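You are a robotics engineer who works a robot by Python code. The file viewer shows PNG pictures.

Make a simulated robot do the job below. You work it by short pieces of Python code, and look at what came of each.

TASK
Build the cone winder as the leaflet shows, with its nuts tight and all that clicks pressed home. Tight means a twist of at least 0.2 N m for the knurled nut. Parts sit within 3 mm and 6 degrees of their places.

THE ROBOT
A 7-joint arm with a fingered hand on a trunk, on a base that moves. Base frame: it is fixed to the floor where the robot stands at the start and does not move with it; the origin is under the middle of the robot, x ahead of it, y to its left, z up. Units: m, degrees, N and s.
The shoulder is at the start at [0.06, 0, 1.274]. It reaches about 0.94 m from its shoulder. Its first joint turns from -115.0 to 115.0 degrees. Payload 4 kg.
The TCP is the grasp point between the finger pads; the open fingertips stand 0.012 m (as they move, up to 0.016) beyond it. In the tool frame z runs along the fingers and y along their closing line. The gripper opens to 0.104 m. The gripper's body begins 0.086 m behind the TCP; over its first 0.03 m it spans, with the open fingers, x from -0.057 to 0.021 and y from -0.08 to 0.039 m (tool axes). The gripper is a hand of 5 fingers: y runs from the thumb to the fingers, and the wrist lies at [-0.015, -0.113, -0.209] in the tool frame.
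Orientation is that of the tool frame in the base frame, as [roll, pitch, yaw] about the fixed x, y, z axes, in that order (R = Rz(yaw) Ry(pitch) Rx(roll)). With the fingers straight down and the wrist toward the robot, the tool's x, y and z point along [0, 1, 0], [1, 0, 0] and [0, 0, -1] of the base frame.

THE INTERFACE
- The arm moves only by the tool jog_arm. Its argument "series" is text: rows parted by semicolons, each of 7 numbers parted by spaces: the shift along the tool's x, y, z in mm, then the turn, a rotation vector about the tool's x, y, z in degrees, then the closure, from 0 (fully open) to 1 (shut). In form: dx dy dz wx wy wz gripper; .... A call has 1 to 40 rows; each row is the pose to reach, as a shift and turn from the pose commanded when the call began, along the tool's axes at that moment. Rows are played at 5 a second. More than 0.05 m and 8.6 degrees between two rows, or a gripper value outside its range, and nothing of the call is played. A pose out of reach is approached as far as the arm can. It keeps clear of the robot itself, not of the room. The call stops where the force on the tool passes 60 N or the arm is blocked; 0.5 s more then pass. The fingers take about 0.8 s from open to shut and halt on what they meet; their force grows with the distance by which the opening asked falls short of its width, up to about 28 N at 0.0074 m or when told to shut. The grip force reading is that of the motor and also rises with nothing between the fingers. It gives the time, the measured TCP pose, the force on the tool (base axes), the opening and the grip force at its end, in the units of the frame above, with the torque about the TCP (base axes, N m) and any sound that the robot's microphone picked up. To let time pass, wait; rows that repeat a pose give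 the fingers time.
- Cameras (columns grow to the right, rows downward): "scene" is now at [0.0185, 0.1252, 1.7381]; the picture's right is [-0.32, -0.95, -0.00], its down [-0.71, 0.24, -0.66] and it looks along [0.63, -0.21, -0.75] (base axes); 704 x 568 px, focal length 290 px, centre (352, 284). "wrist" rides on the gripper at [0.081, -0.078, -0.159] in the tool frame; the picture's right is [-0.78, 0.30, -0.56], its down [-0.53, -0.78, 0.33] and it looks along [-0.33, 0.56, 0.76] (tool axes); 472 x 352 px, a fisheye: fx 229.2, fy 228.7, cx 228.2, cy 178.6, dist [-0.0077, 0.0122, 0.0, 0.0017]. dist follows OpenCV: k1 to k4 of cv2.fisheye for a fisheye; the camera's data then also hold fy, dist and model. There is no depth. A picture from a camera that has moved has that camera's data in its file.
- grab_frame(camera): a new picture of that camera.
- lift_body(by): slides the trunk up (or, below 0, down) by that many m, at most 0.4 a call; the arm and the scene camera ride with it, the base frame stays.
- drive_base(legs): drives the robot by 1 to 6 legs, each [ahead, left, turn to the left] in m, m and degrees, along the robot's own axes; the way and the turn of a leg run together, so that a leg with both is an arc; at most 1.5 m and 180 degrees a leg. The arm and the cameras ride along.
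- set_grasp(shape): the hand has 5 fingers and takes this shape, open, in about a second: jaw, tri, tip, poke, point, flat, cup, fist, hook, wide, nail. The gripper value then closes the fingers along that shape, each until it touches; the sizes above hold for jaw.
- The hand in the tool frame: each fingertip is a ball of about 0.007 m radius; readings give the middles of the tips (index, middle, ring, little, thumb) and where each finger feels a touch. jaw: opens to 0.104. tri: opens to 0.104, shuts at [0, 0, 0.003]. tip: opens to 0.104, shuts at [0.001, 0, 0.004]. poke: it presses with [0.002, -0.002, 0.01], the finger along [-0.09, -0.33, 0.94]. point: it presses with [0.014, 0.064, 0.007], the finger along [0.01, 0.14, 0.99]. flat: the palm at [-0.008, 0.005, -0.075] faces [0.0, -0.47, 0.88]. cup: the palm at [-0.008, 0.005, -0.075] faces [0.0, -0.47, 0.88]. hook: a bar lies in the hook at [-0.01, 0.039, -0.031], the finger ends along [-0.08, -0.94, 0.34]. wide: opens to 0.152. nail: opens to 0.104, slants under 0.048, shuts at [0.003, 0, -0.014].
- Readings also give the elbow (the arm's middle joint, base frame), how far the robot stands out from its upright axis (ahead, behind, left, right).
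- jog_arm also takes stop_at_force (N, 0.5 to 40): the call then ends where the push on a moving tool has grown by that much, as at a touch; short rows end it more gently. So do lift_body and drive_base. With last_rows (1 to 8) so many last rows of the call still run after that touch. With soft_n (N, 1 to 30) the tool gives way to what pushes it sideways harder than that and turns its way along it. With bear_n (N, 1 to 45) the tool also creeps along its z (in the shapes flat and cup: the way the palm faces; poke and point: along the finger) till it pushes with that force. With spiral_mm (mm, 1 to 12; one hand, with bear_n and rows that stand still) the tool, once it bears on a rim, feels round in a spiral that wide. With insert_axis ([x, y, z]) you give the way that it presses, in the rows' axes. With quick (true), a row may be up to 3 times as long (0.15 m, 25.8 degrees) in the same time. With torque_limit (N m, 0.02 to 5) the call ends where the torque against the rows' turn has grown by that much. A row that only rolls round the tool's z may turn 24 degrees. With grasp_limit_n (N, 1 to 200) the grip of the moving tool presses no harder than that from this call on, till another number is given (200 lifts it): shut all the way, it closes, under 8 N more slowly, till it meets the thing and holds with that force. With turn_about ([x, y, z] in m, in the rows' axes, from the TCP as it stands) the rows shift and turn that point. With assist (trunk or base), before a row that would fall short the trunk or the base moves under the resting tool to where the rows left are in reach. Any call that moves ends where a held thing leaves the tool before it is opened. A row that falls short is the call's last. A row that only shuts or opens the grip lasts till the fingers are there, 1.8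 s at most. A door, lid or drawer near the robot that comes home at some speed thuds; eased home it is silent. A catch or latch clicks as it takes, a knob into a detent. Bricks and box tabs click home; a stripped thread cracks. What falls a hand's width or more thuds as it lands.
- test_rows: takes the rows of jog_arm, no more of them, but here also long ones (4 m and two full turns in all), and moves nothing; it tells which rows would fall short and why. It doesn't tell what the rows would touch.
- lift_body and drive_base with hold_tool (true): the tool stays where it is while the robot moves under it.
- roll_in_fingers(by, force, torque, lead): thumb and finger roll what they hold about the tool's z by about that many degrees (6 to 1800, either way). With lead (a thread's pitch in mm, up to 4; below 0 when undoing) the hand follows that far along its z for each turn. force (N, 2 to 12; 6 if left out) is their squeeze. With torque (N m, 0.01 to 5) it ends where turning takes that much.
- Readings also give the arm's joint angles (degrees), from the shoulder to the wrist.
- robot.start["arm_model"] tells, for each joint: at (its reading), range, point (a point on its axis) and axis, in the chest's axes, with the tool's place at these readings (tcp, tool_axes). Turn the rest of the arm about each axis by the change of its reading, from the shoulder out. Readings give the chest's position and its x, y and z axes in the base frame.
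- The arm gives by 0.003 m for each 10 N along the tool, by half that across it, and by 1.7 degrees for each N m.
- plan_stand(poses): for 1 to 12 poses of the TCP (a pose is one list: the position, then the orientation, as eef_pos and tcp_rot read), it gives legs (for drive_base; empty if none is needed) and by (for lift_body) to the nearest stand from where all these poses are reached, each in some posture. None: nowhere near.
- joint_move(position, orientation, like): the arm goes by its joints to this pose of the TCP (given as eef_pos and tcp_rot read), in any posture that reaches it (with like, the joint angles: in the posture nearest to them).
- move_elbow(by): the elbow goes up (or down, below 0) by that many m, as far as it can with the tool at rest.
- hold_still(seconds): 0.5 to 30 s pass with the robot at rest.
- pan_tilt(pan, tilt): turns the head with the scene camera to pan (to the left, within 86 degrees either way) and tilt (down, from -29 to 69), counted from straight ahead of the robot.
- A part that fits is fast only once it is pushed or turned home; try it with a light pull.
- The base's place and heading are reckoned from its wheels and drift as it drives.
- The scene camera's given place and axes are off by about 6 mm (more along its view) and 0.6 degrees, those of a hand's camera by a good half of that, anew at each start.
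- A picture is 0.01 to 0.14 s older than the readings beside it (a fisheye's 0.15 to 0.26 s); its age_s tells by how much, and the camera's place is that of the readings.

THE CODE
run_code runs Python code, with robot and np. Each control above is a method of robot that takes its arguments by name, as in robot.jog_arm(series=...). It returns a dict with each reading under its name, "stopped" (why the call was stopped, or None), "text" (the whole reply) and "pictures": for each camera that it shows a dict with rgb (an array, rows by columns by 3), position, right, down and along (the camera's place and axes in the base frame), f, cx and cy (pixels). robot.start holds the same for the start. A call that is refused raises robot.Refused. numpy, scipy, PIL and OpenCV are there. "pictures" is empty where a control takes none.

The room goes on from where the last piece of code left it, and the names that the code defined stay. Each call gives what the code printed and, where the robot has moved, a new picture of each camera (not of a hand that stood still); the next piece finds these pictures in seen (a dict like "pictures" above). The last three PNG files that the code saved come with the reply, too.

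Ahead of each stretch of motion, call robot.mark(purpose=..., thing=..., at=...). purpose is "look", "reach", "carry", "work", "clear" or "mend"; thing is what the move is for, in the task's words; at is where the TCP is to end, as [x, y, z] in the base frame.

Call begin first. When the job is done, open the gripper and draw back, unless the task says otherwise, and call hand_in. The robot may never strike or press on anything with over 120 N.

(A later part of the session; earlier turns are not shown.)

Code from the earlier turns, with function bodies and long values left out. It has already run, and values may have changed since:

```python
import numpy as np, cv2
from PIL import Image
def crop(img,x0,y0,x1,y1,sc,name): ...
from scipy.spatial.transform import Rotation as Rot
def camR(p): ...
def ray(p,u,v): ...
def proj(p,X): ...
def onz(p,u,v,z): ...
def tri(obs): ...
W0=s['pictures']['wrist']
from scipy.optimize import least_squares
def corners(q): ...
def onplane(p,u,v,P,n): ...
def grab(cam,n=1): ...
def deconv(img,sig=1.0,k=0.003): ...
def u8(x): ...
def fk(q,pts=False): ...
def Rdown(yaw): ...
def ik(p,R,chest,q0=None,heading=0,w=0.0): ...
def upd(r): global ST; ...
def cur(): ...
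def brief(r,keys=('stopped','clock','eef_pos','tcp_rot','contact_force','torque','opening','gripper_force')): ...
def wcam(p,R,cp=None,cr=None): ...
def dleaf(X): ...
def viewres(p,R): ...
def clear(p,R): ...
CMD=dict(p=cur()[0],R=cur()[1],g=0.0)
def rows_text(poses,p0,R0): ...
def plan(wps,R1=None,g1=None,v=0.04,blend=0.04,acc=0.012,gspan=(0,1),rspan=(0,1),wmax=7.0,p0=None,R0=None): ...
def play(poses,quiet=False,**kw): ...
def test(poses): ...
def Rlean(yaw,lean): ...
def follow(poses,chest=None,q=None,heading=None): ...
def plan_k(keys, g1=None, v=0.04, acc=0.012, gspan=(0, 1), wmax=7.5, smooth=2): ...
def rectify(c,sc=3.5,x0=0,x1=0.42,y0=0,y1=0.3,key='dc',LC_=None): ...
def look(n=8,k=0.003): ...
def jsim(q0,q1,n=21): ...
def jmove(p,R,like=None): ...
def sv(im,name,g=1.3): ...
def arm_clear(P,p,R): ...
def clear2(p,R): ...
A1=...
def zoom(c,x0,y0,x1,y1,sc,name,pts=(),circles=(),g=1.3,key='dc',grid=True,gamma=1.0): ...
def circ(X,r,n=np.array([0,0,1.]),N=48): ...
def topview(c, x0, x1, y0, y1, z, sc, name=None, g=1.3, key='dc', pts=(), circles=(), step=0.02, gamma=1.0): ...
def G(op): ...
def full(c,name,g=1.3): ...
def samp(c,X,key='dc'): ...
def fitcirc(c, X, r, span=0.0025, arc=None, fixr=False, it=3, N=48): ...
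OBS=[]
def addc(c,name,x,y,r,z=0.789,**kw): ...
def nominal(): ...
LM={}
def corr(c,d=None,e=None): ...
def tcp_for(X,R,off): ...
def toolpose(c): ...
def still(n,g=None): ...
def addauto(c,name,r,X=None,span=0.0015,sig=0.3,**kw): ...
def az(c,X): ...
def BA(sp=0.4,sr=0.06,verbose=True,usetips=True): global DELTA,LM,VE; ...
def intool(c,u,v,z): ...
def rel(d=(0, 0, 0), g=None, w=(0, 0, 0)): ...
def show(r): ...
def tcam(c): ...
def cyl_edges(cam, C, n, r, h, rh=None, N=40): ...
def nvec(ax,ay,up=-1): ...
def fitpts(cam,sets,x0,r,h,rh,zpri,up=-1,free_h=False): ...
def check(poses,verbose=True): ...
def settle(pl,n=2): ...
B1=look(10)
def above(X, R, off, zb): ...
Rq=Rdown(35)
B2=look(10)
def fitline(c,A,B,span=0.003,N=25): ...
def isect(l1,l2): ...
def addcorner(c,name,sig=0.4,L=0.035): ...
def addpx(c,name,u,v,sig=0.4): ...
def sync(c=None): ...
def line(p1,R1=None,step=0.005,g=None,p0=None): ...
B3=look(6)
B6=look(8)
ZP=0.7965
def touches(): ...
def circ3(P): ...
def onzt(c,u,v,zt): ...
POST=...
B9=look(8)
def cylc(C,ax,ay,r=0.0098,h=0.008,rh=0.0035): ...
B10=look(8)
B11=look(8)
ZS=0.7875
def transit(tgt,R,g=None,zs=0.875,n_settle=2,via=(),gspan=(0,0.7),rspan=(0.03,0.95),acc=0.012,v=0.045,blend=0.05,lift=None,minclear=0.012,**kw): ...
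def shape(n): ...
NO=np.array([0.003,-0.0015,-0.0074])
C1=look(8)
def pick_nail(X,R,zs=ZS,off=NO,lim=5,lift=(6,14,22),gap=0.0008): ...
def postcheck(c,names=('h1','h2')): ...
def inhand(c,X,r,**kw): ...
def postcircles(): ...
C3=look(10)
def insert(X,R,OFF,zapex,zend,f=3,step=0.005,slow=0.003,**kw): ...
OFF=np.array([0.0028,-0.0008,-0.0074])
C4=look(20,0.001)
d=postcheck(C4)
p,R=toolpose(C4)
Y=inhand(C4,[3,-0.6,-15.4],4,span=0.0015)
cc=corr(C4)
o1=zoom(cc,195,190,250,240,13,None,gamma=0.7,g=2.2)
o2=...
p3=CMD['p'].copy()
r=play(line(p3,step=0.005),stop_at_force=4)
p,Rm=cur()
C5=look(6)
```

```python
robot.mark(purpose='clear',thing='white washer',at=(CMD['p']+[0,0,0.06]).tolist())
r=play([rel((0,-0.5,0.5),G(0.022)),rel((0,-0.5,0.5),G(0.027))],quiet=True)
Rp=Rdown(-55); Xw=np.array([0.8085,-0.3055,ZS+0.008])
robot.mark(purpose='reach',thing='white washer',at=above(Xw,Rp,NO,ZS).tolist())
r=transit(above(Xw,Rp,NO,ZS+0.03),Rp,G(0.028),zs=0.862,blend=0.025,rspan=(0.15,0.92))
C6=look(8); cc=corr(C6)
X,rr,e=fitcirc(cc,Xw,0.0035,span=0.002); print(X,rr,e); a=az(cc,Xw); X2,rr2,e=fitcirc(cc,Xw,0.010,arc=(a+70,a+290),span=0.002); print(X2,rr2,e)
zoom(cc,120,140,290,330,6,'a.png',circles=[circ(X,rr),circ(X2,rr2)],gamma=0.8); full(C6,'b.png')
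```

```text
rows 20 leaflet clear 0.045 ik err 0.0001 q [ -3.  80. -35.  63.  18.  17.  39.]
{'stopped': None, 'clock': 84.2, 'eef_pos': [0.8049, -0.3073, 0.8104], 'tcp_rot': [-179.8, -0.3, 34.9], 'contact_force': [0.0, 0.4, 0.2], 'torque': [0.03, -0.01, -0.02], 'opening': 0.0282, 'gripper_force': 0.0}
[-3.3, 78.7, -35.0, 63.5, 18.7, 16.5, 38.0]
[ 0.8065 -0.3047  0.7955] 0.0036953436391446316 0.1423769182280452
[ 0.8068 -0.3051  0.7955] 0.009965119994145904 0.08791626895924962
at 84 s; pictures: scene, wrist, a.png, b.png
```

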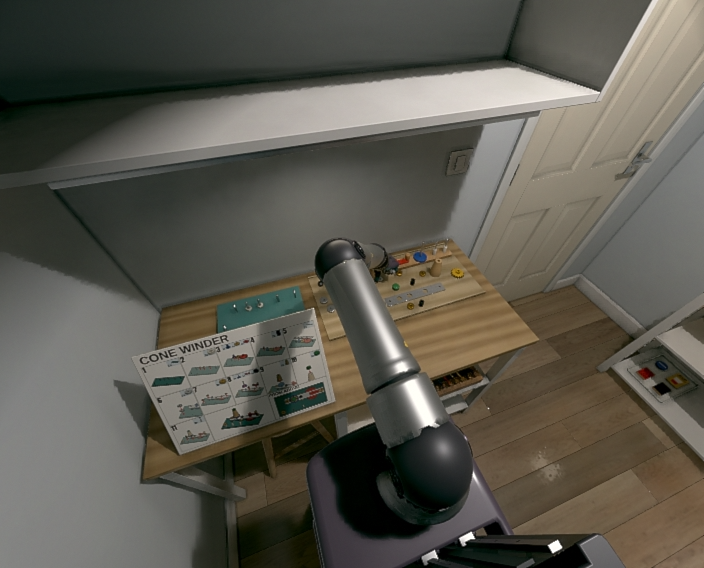

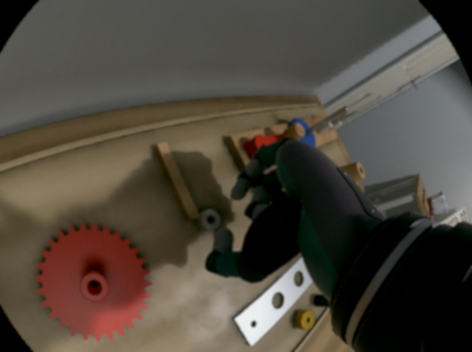

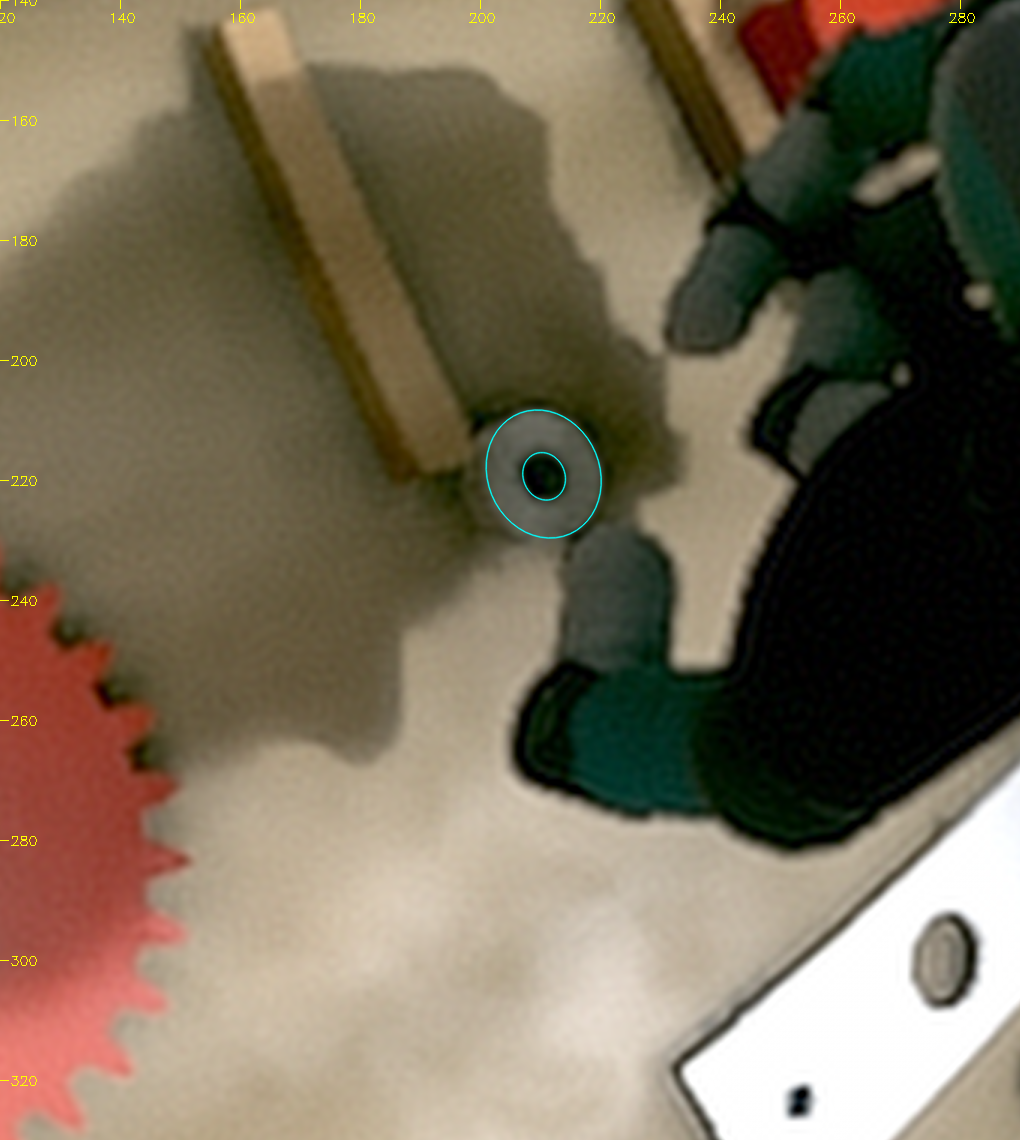

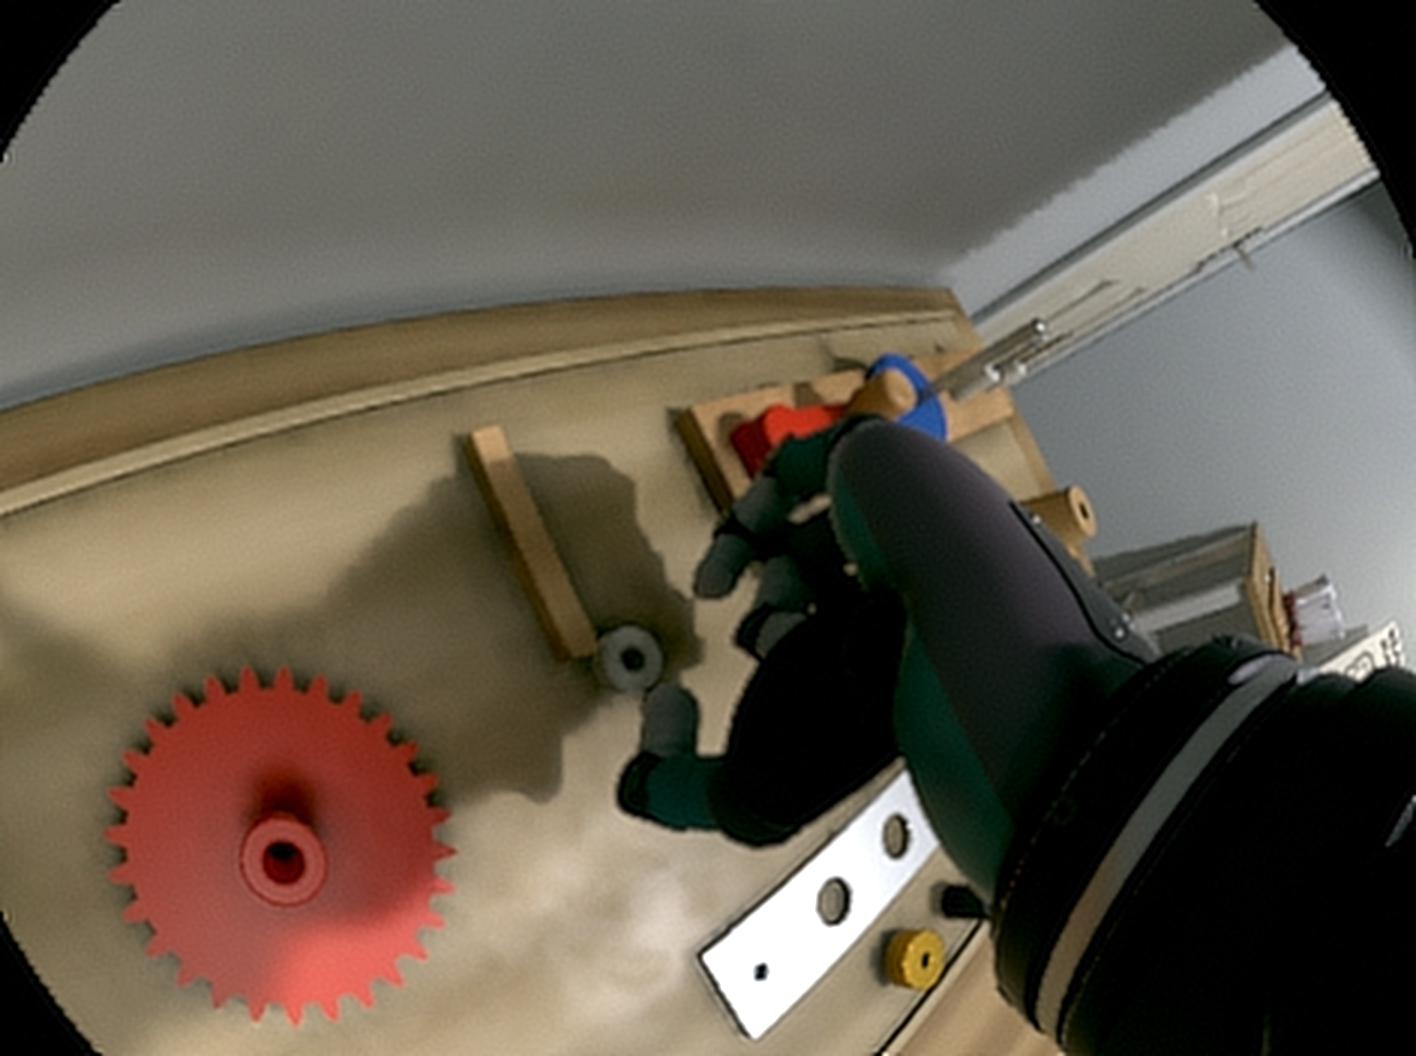

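```python
sync(C6); Xw=np.array([0.8067,-0.305,ZS+0.008])
r=pick_nail(Xw,Rp,lift=None)
assert 0.012<r['opening']<0.02
OFF=np.array([0.003,-0.0008,-0.0074])
robot.mark(purpose='carry',thing='white washer',at=above(POST['a3'],Rq,OFF,ZP).tolist())
r=transit(above(POST['a3'],Rq,OFF,0.847),Rq,zs=0.858,acc=0.008,blend=0.035,rspan=(0.12,0.95)); show(r)
C7=look(12); d=postcheck(C7); Y=inhand(C7,[3,-0.6,-15.4],3.5,span=0.0015)
p,R=toolpose(C7); print('post in tool',R.T@(np.r_[POST['a3'],0.8355]+d-p))
cc=corr(C7)
o1=zoom(cc,190,190,250,245,12,None,gamma=0.7,g=2.2); o2=zoom(cc,190,190,250,245,12,None,gamma=0.7,g=2.2,circles=[circ(np.r_[POST['a3'],z]+d,0.003) for z in (ZP,0.815,0.8325)]+[p+v@R.T for v in cylc(Y*1e3,0,0,r=0.01)])
Image.fromarray(np.hstack([o1,o2])).save('a.png')
```

```text
[0.8081, -0.3076, 0.7808] [-1.3, -0.4, 0.6] [[0.0061, 0.017, -0.0066], None, None, None, None] None
{'stopped': None, 'clock': 88.0, 'eef_pos': [0.8074, -0.3096, 0.7814], 'tcp_rot': [179.9, 0.0, 35.0], 'contact_force': [-1.0, 0.3, 2.4], 'torque': [-0.02, -0.02, -0.01], 'opening': 0.0149, 'gripper_force': 4.9}
mean force: [0.09, -0.62, 2.13]
fingertips: [[0.0035, 0.0144, -0.0142], [-0.0088, -0.0034, -0.0548], [-0.0251, -0.0064, -0.0623], [-0.0361, -0.0079, -0.0674], [0.0034, -0.0156, -0.0148]]
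touch: [[0.0037, 0.0117, -0.0117], -, -, -, [0.0013, -0.0105, -0.013]]
joint angles: [-3.2, 83.6, -36.2, 59.5, 19.1, 16.3, 40.3]
rows 21 leaflet clear 0.075 ik err 0.0001 q [  8.  76.  32.  62. -19.  17. -28.]
{'stopped': None, 'clock': 92.7, 'eef_pos': [0.8505, 0.0897, 0.8354], 'tcp_rot': [-179.9, 0.2, 125.2], 'contact_force': [0.9, -1.1, 0.2], 'torque': [0.0, 0.0, -0.03], 'opening': 0.0145, 'gripper_force': 4.9}
[6.8, 75.9, 31.3, 61.4, -19.0, 16.8, -28.1]
mean force: [-0.17, 0.68, -0.37]
fingertips: [[0.0035, 0.0144, -0.0142], [-0.0087, -0.0031, -0.0568], [-0.025, -0.0054, -0.0632], [-0.0358, -0.0062, -0.0687], [0.0034, -0.0156, -0.0148]]
touch: [[0.0047, 0.0088, -0.0146], -, -, -, [0.0021, -0.0099, -0.0132]]
joint angles: [6.8, 75.9, 31.3, 61.4, -19.0, 16.8, -28.1]
h1 [ 0.  -1.5  0. ] 3.1 | h2 [ 0.3 -0.7  0. ] 3.3 | 
in hand [  3.3  -1.  -15.4] 4.5 0.26
post in tool [ 0.     -0.0025 -0.0008]
at 93 s; pictures: scene, wrist, a.png
```

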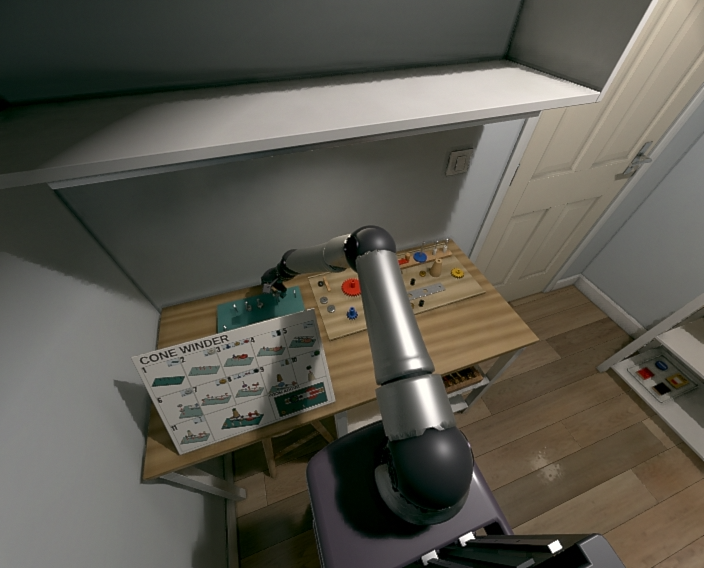

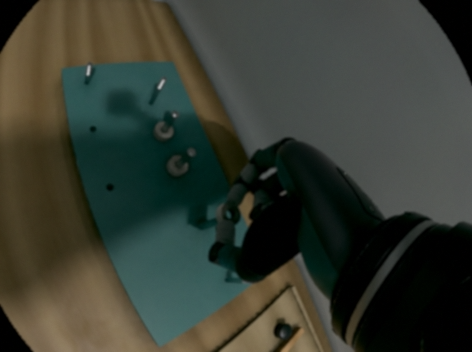

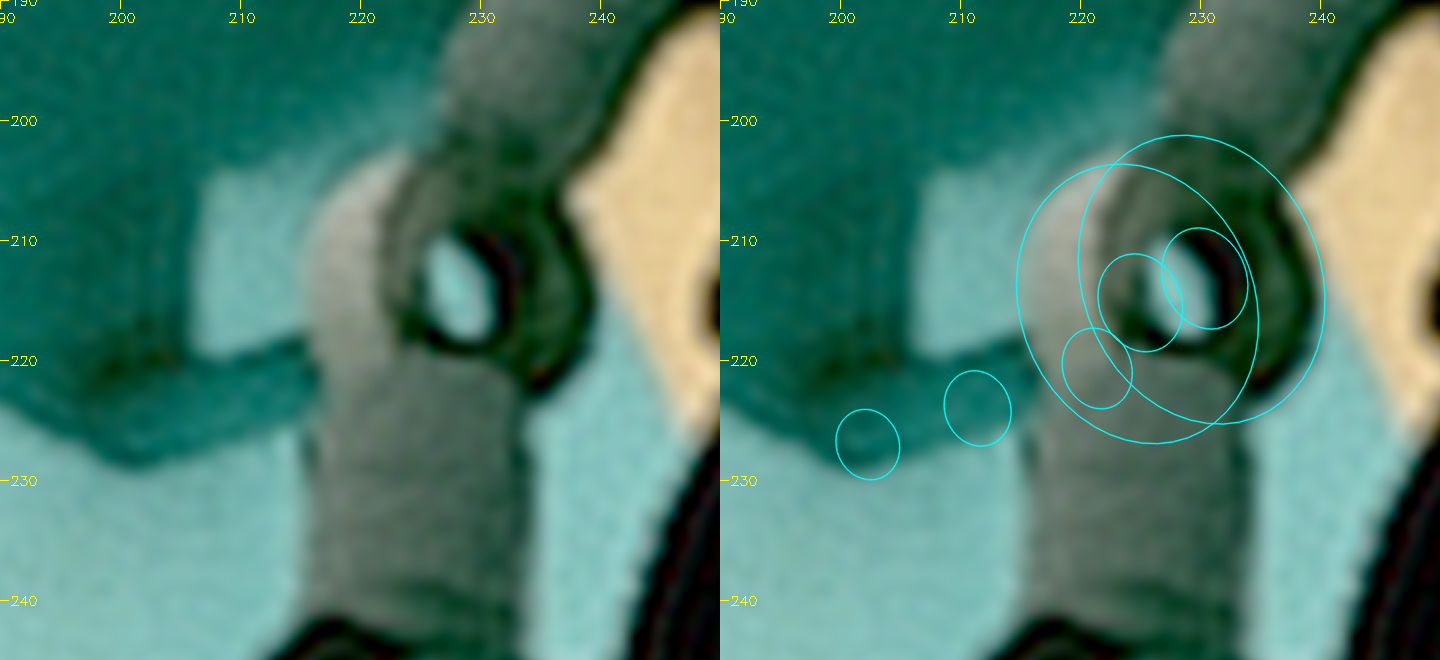

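```python
HM=np.zeros((352,472),np.uint8); cv2.fillPoly(HM,[np.array([[205,195],[232,150],[262,128],[300,128],[350,160],[390,205],[472,205],[472,352],[320,352],[305,268],[255,290],[198,282],[198,240]])],1)
HM[cv2.dilate((W0['rgb'].sum(2)<6).astype(np.uint8)*(np.hypot(*np.meshgrid(np.arange(472)-228,np.arange(352)-178))>215),np.ones((15,15)))>0]=1
PL=np.array([0.833,0.155,-3.85,0.300,0.150])  # centre x,y, yaw, length, width
def plate_edges(PL,cam):
    a=np.radians(PL[2]); ex=np.array([np.cos(a),np.sin(a),0]); ey=np.array([-np.sin(a),np.cos(a),0]); C=np.array([PL[0],PL[1],ZP]); out=[]
    for n,t,hn,ht in ((ex,ey,PL[4]/2,PL[3]/2),(-ex,ey,PL[4]/2,PL[3]/2),(ey,ex,PL[3]/2,PL[4]/2),(-ey,ex,PL[3]/2,PL[4]/2)):
        ss=np.arange(-ht+0.006,ht-0.005,0.005); P=C+n*hn+ss[:,None]*t; out.append((P,n,(cam['position']-P[0])@n<0.003))
    return out
def edge_obs(c,e=None):
    cc=corr(c,None,e); obs=[]
    for k,(P,n,ok) in enumerate(plate_edges(PL,cc)):
        if not ok: continue
        rr=np.linspace(-0.005,0.005,51); X=P[:,None,:]+rr[None,:,None]*n; I=samp(cc,X); uv=proj(cc,P); c['spl']=cc['spl']
        for i in range(len(P)):
            u,v=uv[i]
            if not(6<u<465 and 6<v<345) or HM[int(v),int(u)]: continue
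            a=I[i,:6].mean(0); b=I[i,-6:].mean(0)
            if not(a[1]>a[0]*1.25+2 and b[0]>b[1]*1.03 and b[0]>b[2]*1.3): continue
            f=(I[i]-a)@(b-a)/((b-a)@(b-a)); j=np.where((f[:-1]<0.5)&(f[1:]>=0.5))[0]
            if len(j)!=1: continue
            j=j[0]; r_=rr[j]+(0.5-f[j])/(f[j+1]-f[j])*(rr[1]-rr[0]); obs.append((k,*proj(cc,P[i]+r_*n)))
    return obs
def edge_res(c,obs,e,PL):
    cc=corr(c,None,e); ed=plate_edges(PL,cc); r=[]
    for k,u,v in obs:
        X=onz(cc,u,v,ZP); r.append((X-ed[k][0][0])@ed[k][1]*1e3)
    return np.array(r)
def hole_obs(c,names=('h1','h2')):
    cc=corr(c); o=[]
    for n in names:
        u,v=proj(cc,LM[n])
        if 8<u<463 and 8<v<343 and not HM[int(v),int(u)]:
            X,rr,e=fitcirc(cc,LM[n],0.003,span=0.002)
            if 0.0025<rr<0.0036 and e<0.2: o.append((n,*proj(cc,X)))
    return o
def refine(c,holes=('h1','h2'),verbose=True):
    obs=edge_obs(c); ho=hole_obs(c,holes)
    def res(e):
        cc=corr(c,None,e); return np.r_[edge_res(c,obs,e,PL)/0.6,np.ravel([(proj(cc,LM[n])-[u,v])/0.2 for n,u,v in ho]),e[:3]/np.array([1,1,1.2]),e[3:]/0.15]
    o=least_squares(res,np.zeros(6),loss='soft_l1'); e=o.x; c['e']=e; cc=corr(c,None,e)
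    p,R=toolpose(c); Re=Rot.from_rotvec(np.radians(e[3:])).as_matrix(); pc=corr(c)['position']; p2=pc+e[:3]*1e-3+Re@(p-pc); c['tp']=(p2,Re@R)
    if verbose: print('refine',np.bincount([x[0] for x in obs],minlength=4),len(ho),e.round(2),'rms %.2f'%edge_res(c,obs,e,PL).std(),'tcp shift',((p2-p)*1e3).round(1))
    return cc
# fit the plate's rectangle in the calibrated views
vs=[B1,B2,B3,B6]; ob=[edge_obs(c,VE[id(c)]) for c in vs]; print([len(o) for o in ob])
o=least_squares(lambda x:np.concatenate([edge_res(c,b,VE[id(c)],x*[1e-3,1e-3,1,1e-3,1e-3]) for c,b in zip(vs,ob)]),PL*[1e3,1e3,1,1e3,1e3],loss='soft_l1',f_scale=0.4); PL=o.x*[1e-3,1e-3,1,1e-3,1e-3]; print(o.x,o.fun.std())
for c in (B1,B2,B6,B9,B10,B11,C3,C4,C7): refine(c)
for c,n,OF in ((B10,'a1',None),(C4,'a2',None),(C7,'a3',None)):
    p,R=c['tp']; print(n,R.T@(np.r_[POST[n],0.8355]-p))
cc=refine(C7); zoom(cc,130,60,260,300,5,'a.png',gamma=0.7,g=2,circles=postcircles()+[circ(np.r_[POST['a3'],z],0.003) for z in (ZP,0.815)]);
```

```text
[103, 19, 18, 56]
[841.5784 155.3709  -4.1484 299.1681 131.1599] 0.7132813537907248
refine [52  0 24 21] 2 [-0.54  1.05 -0.16  0.02  0.07 -0.1 ] rms 0.19 tcp shift [-0.8  0.9 -0.3]
refine [17  0  0  3] 2 [ 0.05  0.28  0.87 -0.11 -0.08 -0.08] rms 0.12 tcp shift [ 0.3 -0.2  1.1]
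refine [25  0 23  0] 2 [-0.81  0.06  0.52 -0.06 -0.1  -0.16] rms 0.58 tcp shift [-0.6 -0.4  0.7]
refine [17  0  0  5] 2 [-0.9   0.19  1.58 -0.07  0.09 -0.15] rms 0.17 tcp shift [-1.2 -0.3  1.4]
refine [17  0  0  4] 2 [-0.39  0.36  0.44 -0.07 -0.03 -0.13] rms 0.14 tcp shift [-0.3 -0.1  0.5]
refine [19  0  0  6] 2 [-0.17  0.23  1.14 -0.12  0.02 -0.13] rms 0.21 tcp shift [-0.3 -0.4  1.1]
refine [15  0 23 12] 2 [-1.55  0.01  0.18 -0.04 -0.1  -0.23] rms 0.34 tcp shift [-1.4 -0.5  0.4]
refine [20  0 25  9] 2 [-1.39  0.77  1.06 -0.1  -0.1  -0.08] rms 0.24 tcp shift [-1.1  0.3  1.3]
refine [25  0 24 18] 2 [-0.73  0.6   1.98 -0.07  0.03 -0.21] rms 0.19 tcp shift [-0.9 -0.   1.9]
a1 [-0.0001  0.0013  0.0088]
a2 [ 0.003  -0.0015 -0.0094]
a3 [ 0.0005 -0.0013  0.0012]
refine [25  0 24 18] 2 [-0.73  0.6   1.98 -0.07  0.03 -0.21] rms 0.19 tcp shift [-0.9 -0.   1.9]
at 93 s; pictures: a.png
```

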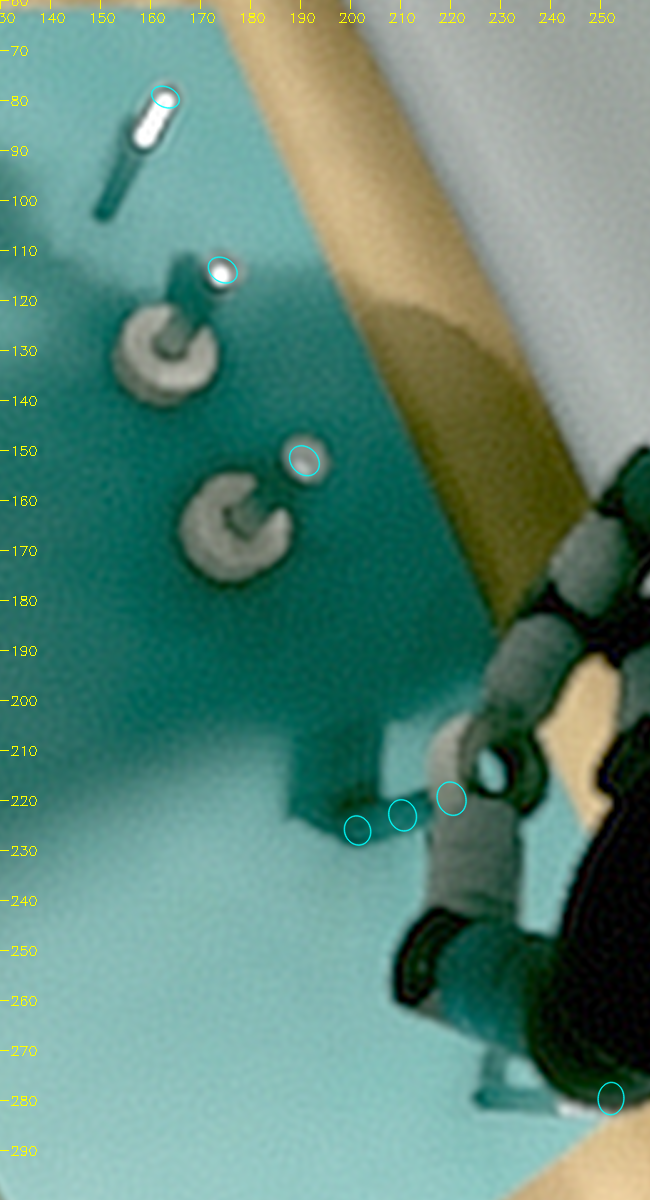

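```python
a=np.radians(PL[2]); PL[:2]-=np.array([np.cos(a),np.sin(a)])*(0.150-PL[4])/2; PL[4]=0.150; PL[2]=-4.0
def syncr(c,**kw): cc=refine(c,**kw); CMD['p'],CMD['R']=c['tp'][0].copy(),c['tp'][1].copy(); return cc
def bottom(OFF): p,Rm=cur(); return (p+Rm@OFF)[2]
syncr(C7); OFF=np.array([0.0032,-0.001,-0.0074])
r=insert(POST['a3'],Rq,OFF,0.8345,ZP,f=3.5)
print(bottom(OFF))
```

```text
refine [25  0 26 20] 2 [-0.69  0.67  1.98 -0.13  0.   -0.09] rms 0.17 tcp shift [-0.7  0.1  2. ]
{'stopped': "stopped in row 8: the force on the tool changed by as much as was asked; the commanded pose now lies on the row's line, as far along as the tool got", 'clock': 94.8, 'eef_pos': [0.8514, 0.0869, 0.8247], 'tcp_rot': [179.8, 0.0, 125.1], 'contact_force': [-0.9, -1.0, -1.5], 'torque': [0.0, 0.01, 0.02], 'opening': 0.0142, 'gripper_force': 5.0}
bottom z 0.8321
fingertips: [[0.0035, 0.0144, -0.0142], [-0.0087, -0.0031, -0.0568], [-0.025, -0.0054, -0.0632], [-0.0358, -0.0062, -0.0687], [0.0034, -0.0156, -0.0148]]
touch: [[0.0035, 0.0087, -0.0143], -, -, -, [0.0019, -0.01, -0.0131]]
joint angles: [7.5, 77.7, 32.2, 60.2, -19.1, 16.6, -29.4]
stopped in row 8: the force on the tool changed by as much as was asked; the commanded pose now lies on the row's line, as far along as the tool got
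0.8320964642652524
at 95 s; pictures: scene, wrist
```

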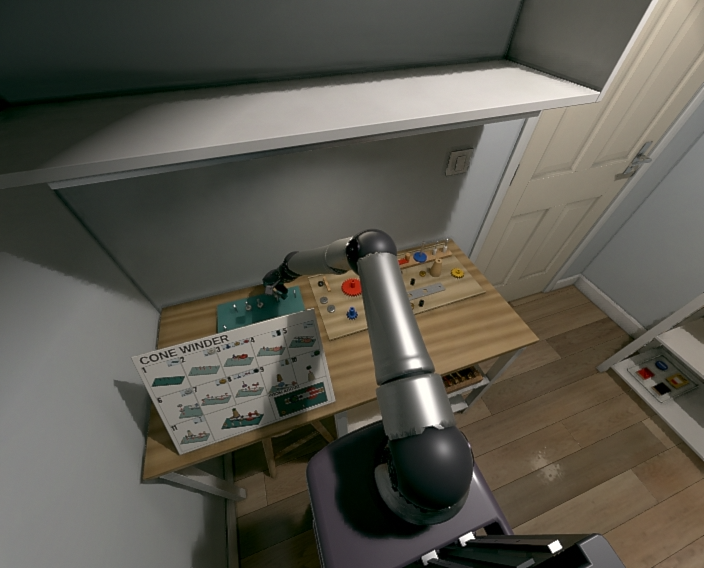

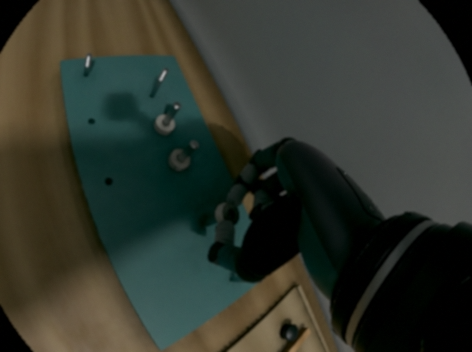

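```python
def inspect_(post,zap=0.8325,r=0.01,h=0.008,Y=None,win=(190,190,250,245),sc=12,n=12,g=2.2,ax=0,ay=0,rh=0.0035):
    c=look(n); cc=refine(c); p,R=c['tp']; X=np.r_[POST[post],zap]; print('post in tool',(R.T@(X-p)*1e3).round(1))
    cs=[circ(np.r_[POST[post],z],0.003) for z in (ZP,(ZP+zap)/2,zap)]
    if Y is not None: cs+=[p+v@R.T for v in cylc(Y,ax,ay,r=r,h=h,rh=rh)]
    Image.fromarray(np.hstack([zoom(cc,*win,sc,None,gamma=0.7,g=g),zoom(cc,*win,sc,None,gamma=0.7,g=g,circles=cs)])).save('a.png'); return c
C8=inspect_('a3',Y=[3.2,-1,-15.4],ax=-20)
```

```text
refine [27  0 26 20] 2 [ 0.13  0.02 -1.04 -0.02 -0.03 -0.  ] rms 0.17 tcp shift [ 0.2 -0.  -1. ]
post in tool [ 3.6 -1.1 -7.4]
at 95 s; pictures: a.png
```

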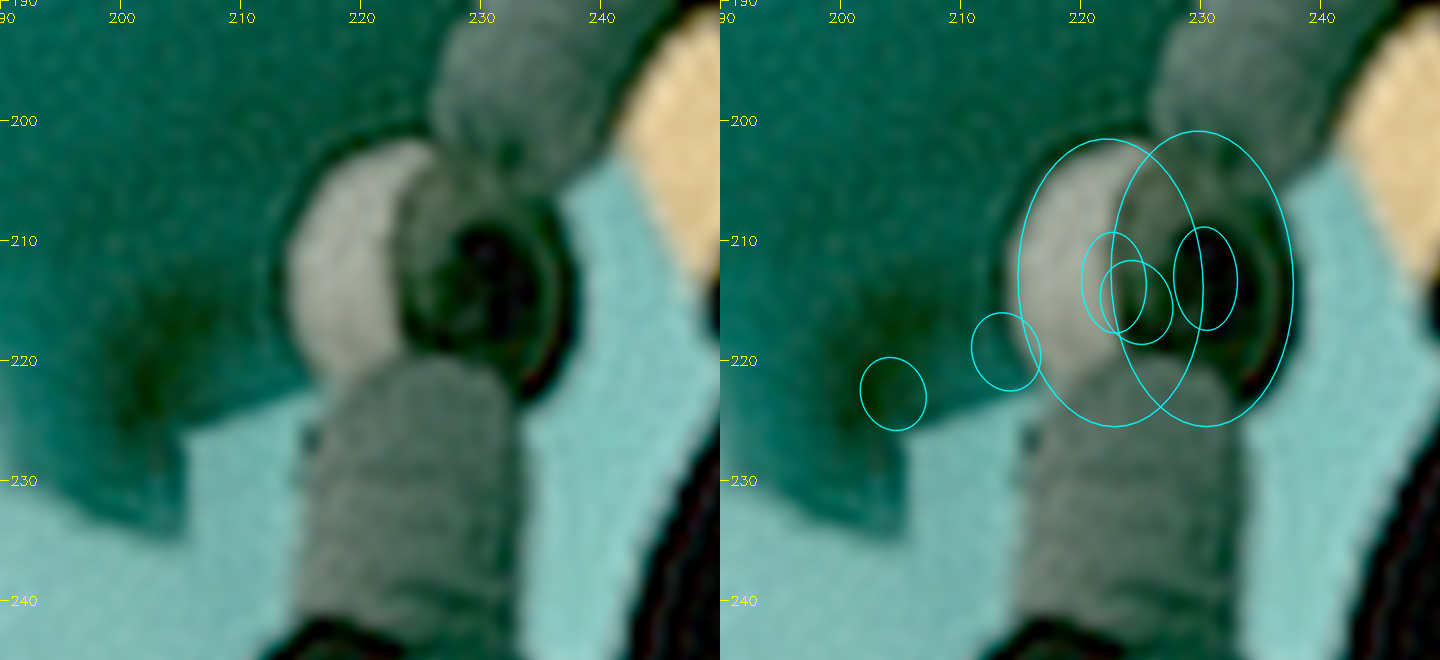

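```python
r=play([rel((0.8,-0.2,0)),rel((1.5,-0.3,0))]+[rel((1.5,-0.3,0))]*6,bear_n=3); show(r); print(bottom(OFF))
C9=inspect_('a3',Y=[3,-1,-15.4],ax=0)
```

```text
{'stopped': None, 'clock': 96.7, 'eef_pos': [0.8516, 0.088, 0.8171], 'tcp_rot': [179.7, 0.0, 124.9], 'contact_force': [0.1, -0.3, 0.7], 'torque': [0.03, -0.02, -0.01], 'opening': 0.0142, 'gripper_force': 4.8}
mean force: [-1.16, -0.82, 0.43]
fingertips: [[0.0035, 0.0144, -0.0142], [-0.0087, -0.0031, -0.0568], [-0.025, -0.0054, -0.0632], [-0.0358, -0.0062, -0.0687], [0.0034, -0.0156, -0.0148]]
touch: [[0.0031, 0.01, -0.0133], -, -, -, [0.0024, -0.0106, -0.0128]]
joint angles: [7.3, 78.6, 32.1, 59.9, -19.2, 15.9, -29.6]
0.8244946625987996
refine [29  0 26 19] 2 [-0.51  0.8   1.83 -0.08  0.01 -0.11] rms 0.19 tcp shift [-0.6  0.4  1.8]
post in tool [  2.3  -1.1 -13.8]
at 97 s; pictures: scene, wrist, a.png
```

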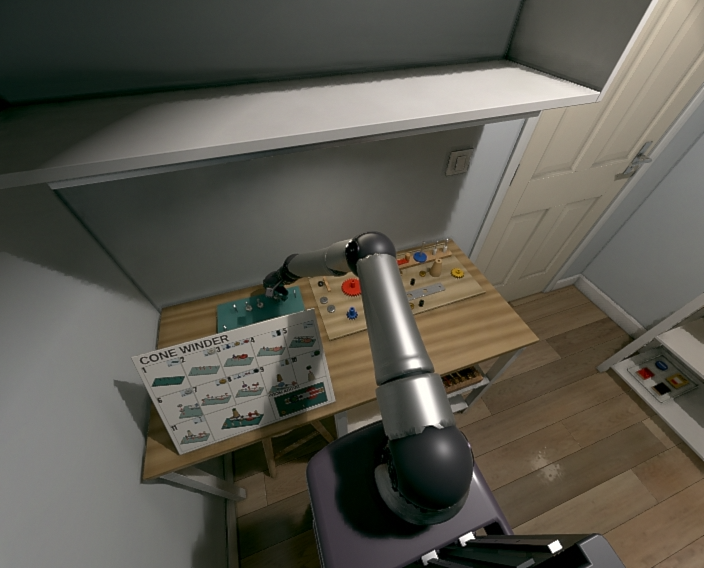

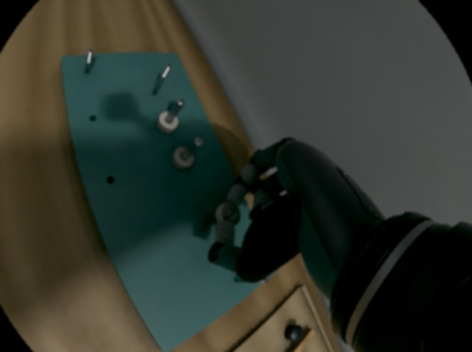

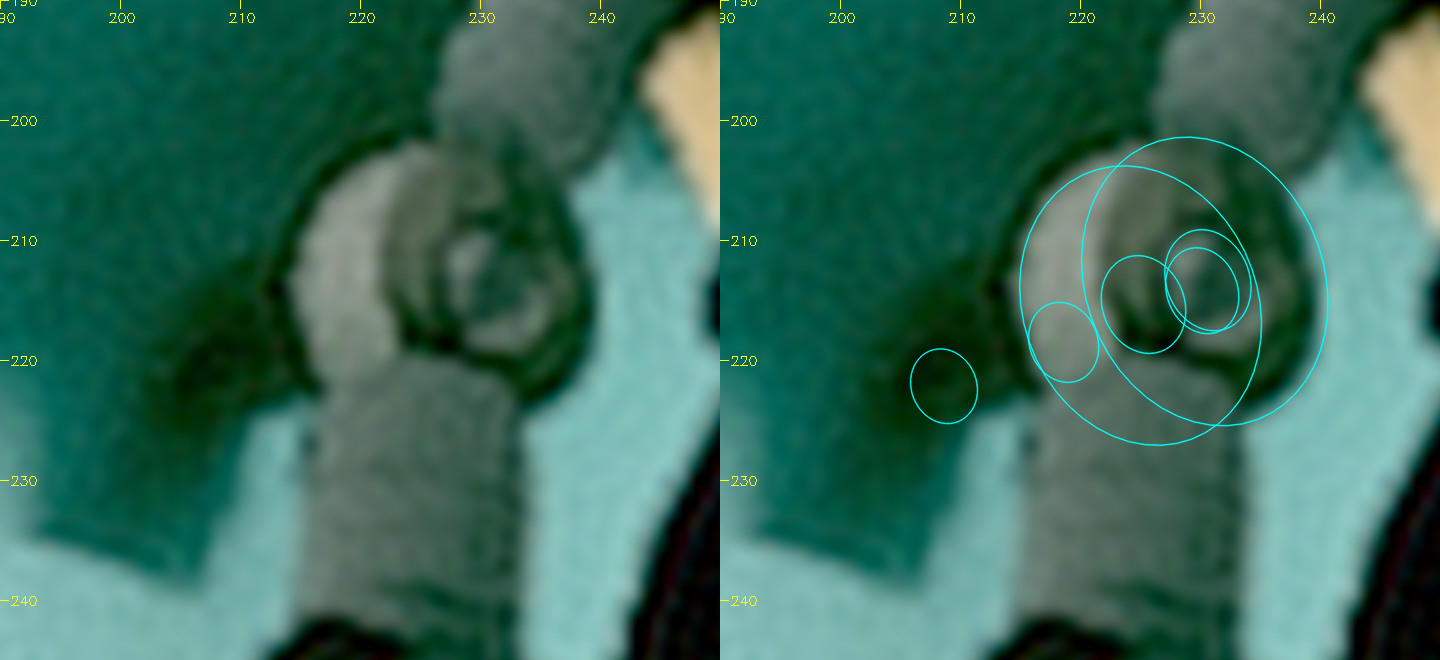

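```python
p3=CMD['p']+CMD['R']@np.array([0,-0.0004,0]); p3[2]=ZP-0.0074+0.0005
r=play(line(p3,step=0.005),stop_at_force=4); print(bottom(OFF))
robot.mark(purpose='clear',thing='white washer',at=(CMD['p']+[0,0,0.07]).tolist())
r=play([rel((0,0,0),G(0.022)),rel((0,0,0),G(0.027))],quiet=True)
o=[o for o in OBS if o[1]=='blue'][0]; Xb=onz(corr(A1,None,VE[id(A1)]),o[2],o[3],0.8275); print(Xb,LM['red'])
r=play(plan([CMD['p']+[0,0,0.075],[0.80,0.0,0.885]],Rdown(20),blend=0.03,rspan=(0.4,1)),quiet=True)
Rp=Rdown(-10); TO=np.array([0.0003,0.0015,0.0035])
robot.mark(purpose='reach',thing='blue gear',at=above(Xb,Rp,TO,0.815).tolist())
shape('tri')
r=transit(above(Xb,Rp,TO,0.858),Rp,G(0.032),zs=0.86)
D1=look(10); full(D1,'a.png'); topview(corr(D1),0.65,0.74,-0.19,-0.09,0.7975,9,'b.png',step=0.01);
```

```text
{'stopped': "stopped in row 6: the force on the tool changed by as much as was asked; the commanded pose now lies on the row's line, as far along as the tool got", 'clock': 98.9, 'eef_pos': [0.8503, 0.0891, 0.7893], 'tcp_rot': [180.0, -0.2, 125.0], 'contact_force': [0.3, -0.2, 0.9], 'torque': [0.03, -0.02, -0.01], 'opening': 0.0142, 'gripper_force': 5.0}
0.7967111250011963
[ 0.6926 -0.1375  0.8275] [ 0.8096 -0.1894  0.8291]
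rows 8 leaflet clear 0.024 ik err 0.0000 q [ 12.  51.   4. 107.   0. -15.  -5.]
{'stopped': None, 'clock': 106.2, 'eef_pos': [0.6925, -0.1411, 0.8616], 'tcp_rot': [-180.0, 0.1, 80.1], 'contact_force': [-0.8, 0.1, -1.2], 'torque': [-0.01, 0.02, 0.0], 'opening': 0.0325, 'gripper_force': 0.1}
[12.6, 51.2, 3.7, 106.0, 0.4, -14.1, -5.2]
at 106 s; pictures: scene, wrist, a.png, b.png
```

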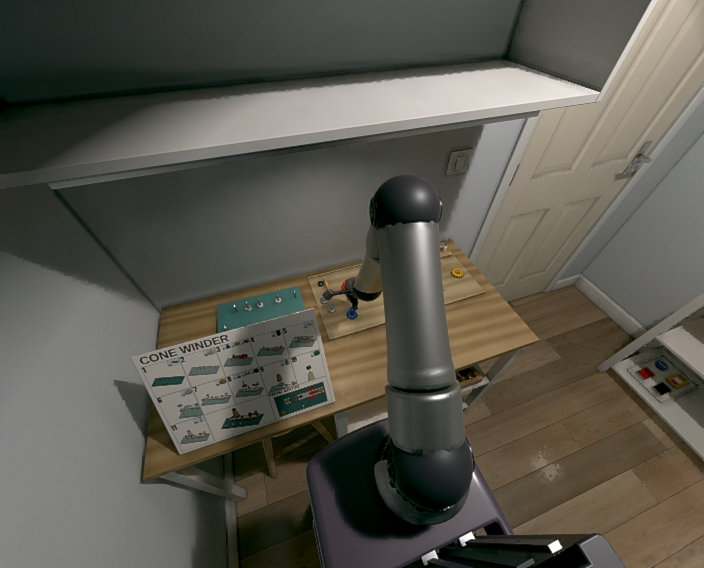

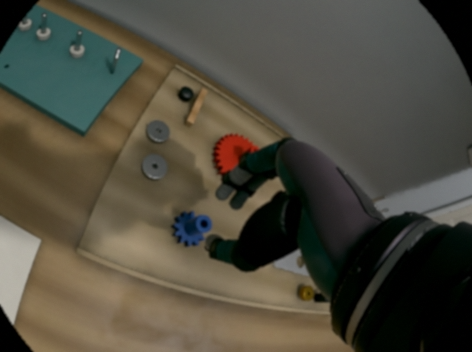

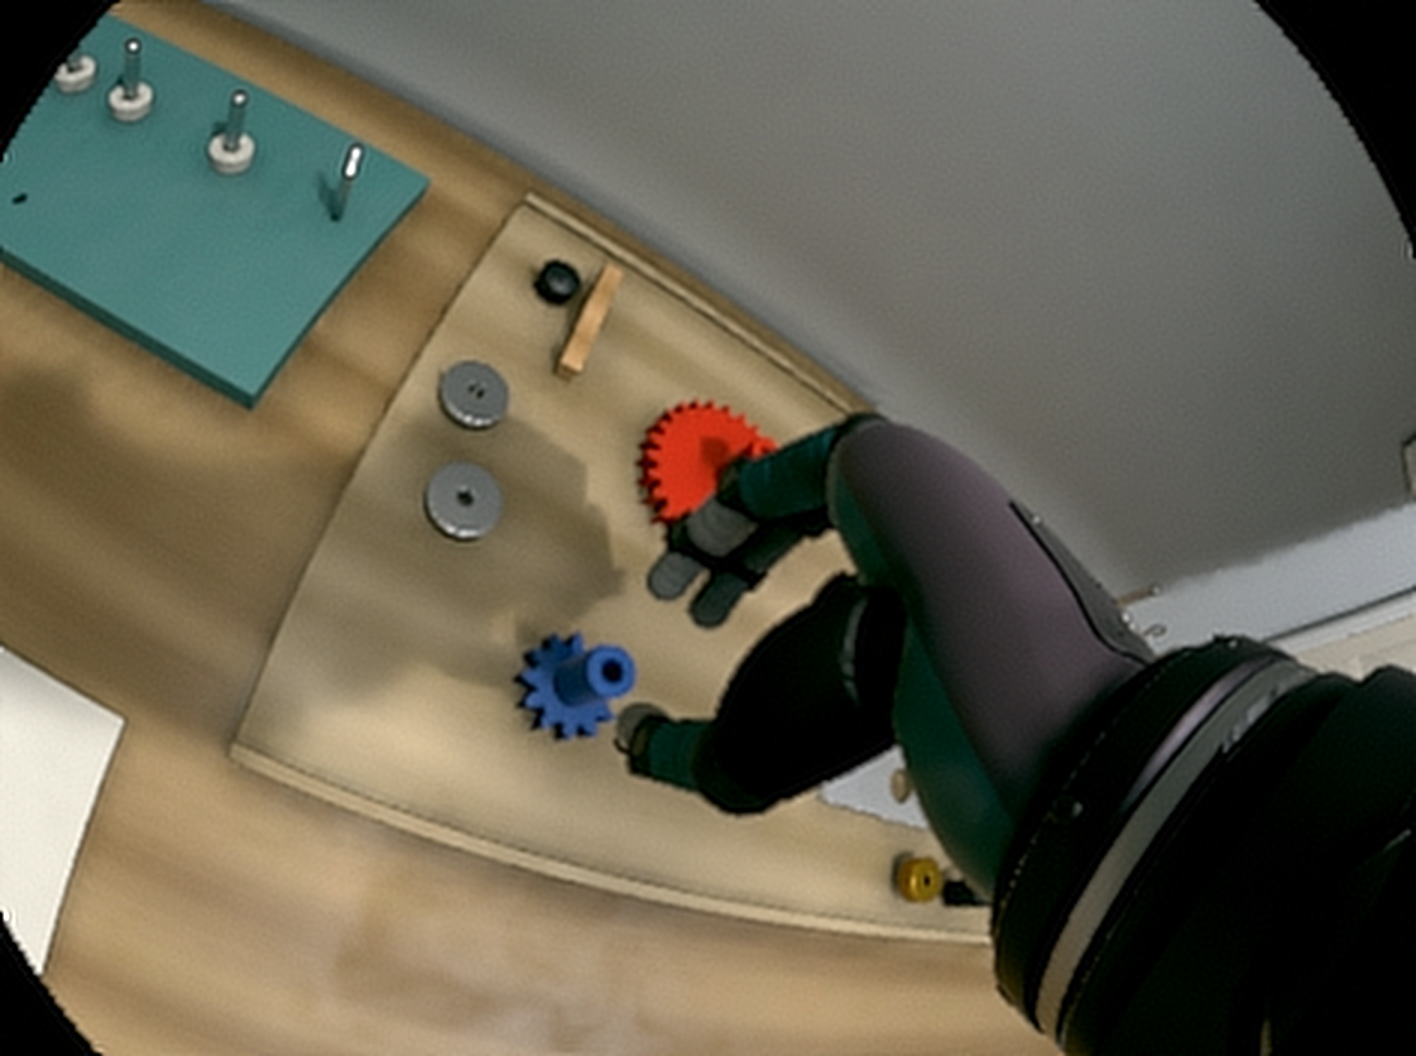

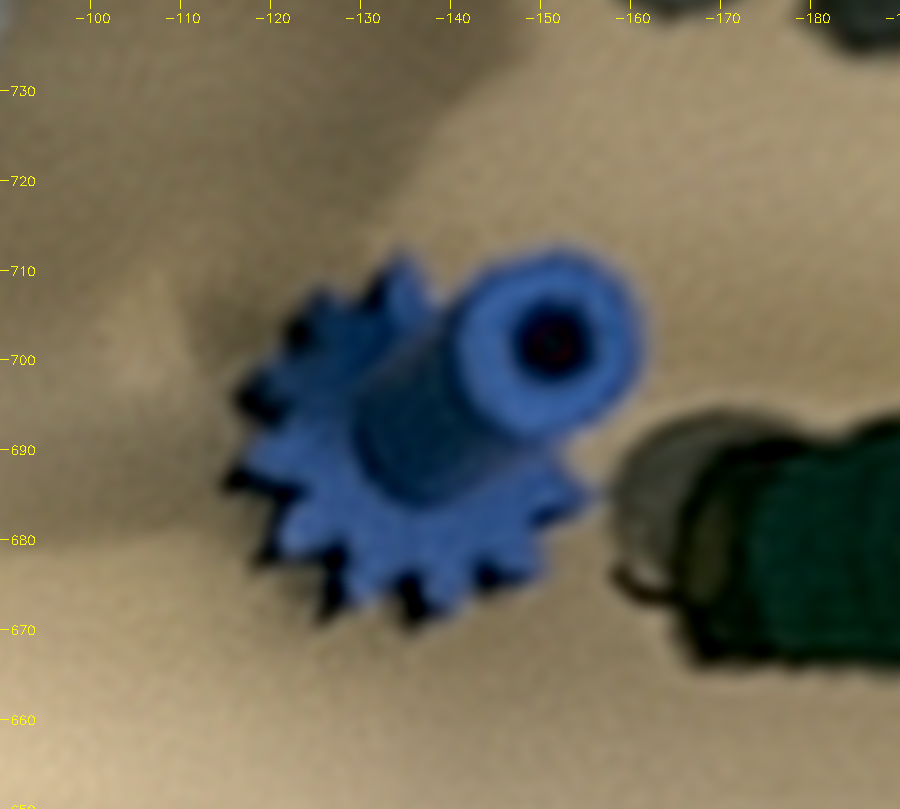

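```python
addauto(D1,'blue',3.6,X=onz(corr(D1),*proj(corr(D1),[.7018,-.1513,.7975]),0.828)); addauto(D1,'sw2',2.8,span=0.002); addpx(D1,'sw1',158.2,129.8,0.6); addcorner(D1,'cBR')
addpx(D1,'a3top',79.2,32.5,0.5); addpx(D1,'a2top',44,15,0.5); addpx(D1,'s2top',118.3,50,0.5)
addauto(C6,'red',3.6,span=0.002); addauto(C6,'ww1',3.6,span=0.002)
for n,r_ in (('bh3',9.2),('bh4',9.2),('sp2',3.6),('ww2',3.6),('n3',2.8),('sp1',3.6)): addauto(C1,n,r_,span=0.002)
print(); BA(verbose=['blue','red','sw1','sw2','s2top','s2foot','a3top','sp1','sp2','n3','n1','n2','bh3','bh4','ww2'])
```

```text
blue [ 0.2 -0. ] 3.73 0.1 | sw2 [-1.7  1.3] 2.84 0.1 | cBR [-2.9  0.3] | red [-2.2 -0.7] 4.32 0.05 | ww1 [-1.5 -0.4] 3.69 0.13 | bh3 [-0.5 -0. ] 9.52 0.09 | bh4 [-0.4 -0.3] 9.42 0.1 | sp2 [-0.3 -0.1] 4.11 0.2 | ww2 [-0.  -0.6] 3.92 0.14 | n3 [-0.7 -0.3] 3.35 0.14 | sp1 [-0.3  0.4] 3.43 0.08 | 
delta [ 2.22  2.15 -5.15  0.11 -0.2   0.04] +- [0.46 0.49 0.51 0.11 0.12 0.07] rms 0.21 tips [ 0.12 -0.24]
view err [[-0.21  0.03 -0.26 -0.01  0.04  0.02]
 [ 0.33 -0.51  0.45 -0.02 -0.06 -0.04]
 [ 0.32  0.24 -0.01  0.01 -0.02 -0.  ]
 [ 0.04  0.19 -0.04  0.02 -0.01 -0.03]]
a3top [847.7  88.9 832.7] [0.6 0.5 0.7] 0.36 4
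bh3 [ 691.8 -370.6  792.3] [0.4 0.5 1. ] 0.08 3
bh4 [ 688.5 -437.   792. ] [0.4 0.5 0.9] 0.09 5
blue [ 691.9 -137.6  829.2] [0.6 0.6 1.3] 0.03 2
n1 [ 805.4 -388.2  800.9] [0.9 0.5 0.9] 0.49 3
n2 [ 767.9 -472.8  800.5] [0.9 0.7 1.3] 0.22 3
n3 [ 644.4 -346.6  800. ] [0.4 0.5 0.9] 0.18 3
red [ 808.  -189.3  830.4] [0.5 0.5 0.9] 0.39 3
s2foot [844.3  27.7 796.5] [0.9 0.7 0.7] 0.0 1
s2top [844.9  27.2 835.3] [1.1 0.6 1.5] 0.18 2
sp1 [ 742.6 -412.1  810.3] [0.5 0.5 0.9] 0.14 3
sp2 [ 638.7 -387.8  809.5] [0.4 0.4 0.8] 0.13 5
sw1 [792.5 -66.6 796.4] [0.8 0.7 1.4] 0.56 3
sw2 [745.7 -78.5 796.1] [0.6 0.6 1.3] 0.49 3
ww2 [ 636.2 -448.   794.8] [0.4 0.5 1. ] 0.46 5
at 106 s; pictures: none, as the robot has not moved
```

```python
for n in POST: POST[n]=(LM[n+'top'][:2]+LM[n+'foot'][:2])/2
print(POST)
vs=[B1,B2,B3,B6,D1]; ob=[edge_obs(c,VE[id(c)]) for c in vs]
o=least_squares(lambda x:np.concatenate([edge_res(c,b,VE[id(c)],np.r_[x[:2]*1e-3,-4.0,x[2]*1e-3,0.15]) for c,b in zip(vs,ob)]),[PL[0]*1e3,PL[1]*1e3,PL[3]*1e3],loss='soft_l1',f_scale=0.4); PL=np.r_[o.x[:2]*1e-3,-4.0,o.x[2]*1e-3,0.15]; print(PL,o.fun.std())
def syncv(c): # pose with the view error of the joint fit
    p,R=toolpose(c); e=VE[id(c)]; Re=Rot.from_rotvec(np.radians(e[3:])).as_matrix(); pc=corr(c)['position']; CMD['p'],CMD['R']=pc+e[:3]*1e-3+Re@(p-pc),Re@R
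syncv(D1); Xb=LM['blue']; TO=np.array([0.0003,0.001,0.0035])
tgt=above(Xb,Rp,TO,0.819)
r=play(plan([tgt+[0,0,0.03],tgt],Rp,acc=0.007,blend=0.01)+[(tgt,Rp,CMD['g'])]+[(tgt,Rp,1.0)]*3,grasp_limit_n=10); show(r)
D2=look(6); zoom(tcam(D2),170,170,270,280,9,'a.png',gamma=0.7,g=1.8); print(toolpose(D2)[0])
```

```text
{'a1': array([0.8559, 0.197 ]), 'a2': array([0.8538, 0.1556]), 'a3': array([0.8478, 0.0891]), 's1': array([0.8588, 0.2373]), 's2': array([0.8446, 0.0274]), 's3': array([0.7942, 0.2826])}
[ 0.8317  0.1562 -4.      0.2996  0.15  ] 0.628232082249176
{'stopped': None, 'clock': 109.3, 'eef_pos': [0.6898, -0.1364, 0.8224], 'tcp_rot': [-180.0, 0.2, 80.2], 'contact_force': [-0.6, -0.7, 0.4], 'torque': [-0.02, 0.03, 0.03], 'opening': 0.0096, 'gripper_force': 10.0}
mean force: [0.02, -0.01, 0.03]
fingertips: [[0.0098, 0.0107, 0.0037], [-0.0093, 0.008, 0.0039], [-0.0231, -0.007, -0.062], [-0.0361, -0.0079, -0.068], [-0.0001, -0.0135, 0.0013]]
touch: [[0.0056, 0.0061, 0.0038], [-0.0052, 0.005, 0.0038], -, -, [0.0001, -0.0094, 0.0029]]
joint angles: [12.0, 57.3, 3.4, 104.1, 0.5, -18.3, -5.2]
[ 0.69   -0.1362  0.8213]
at 109 s; pictures: scene, wrist, a.png
```

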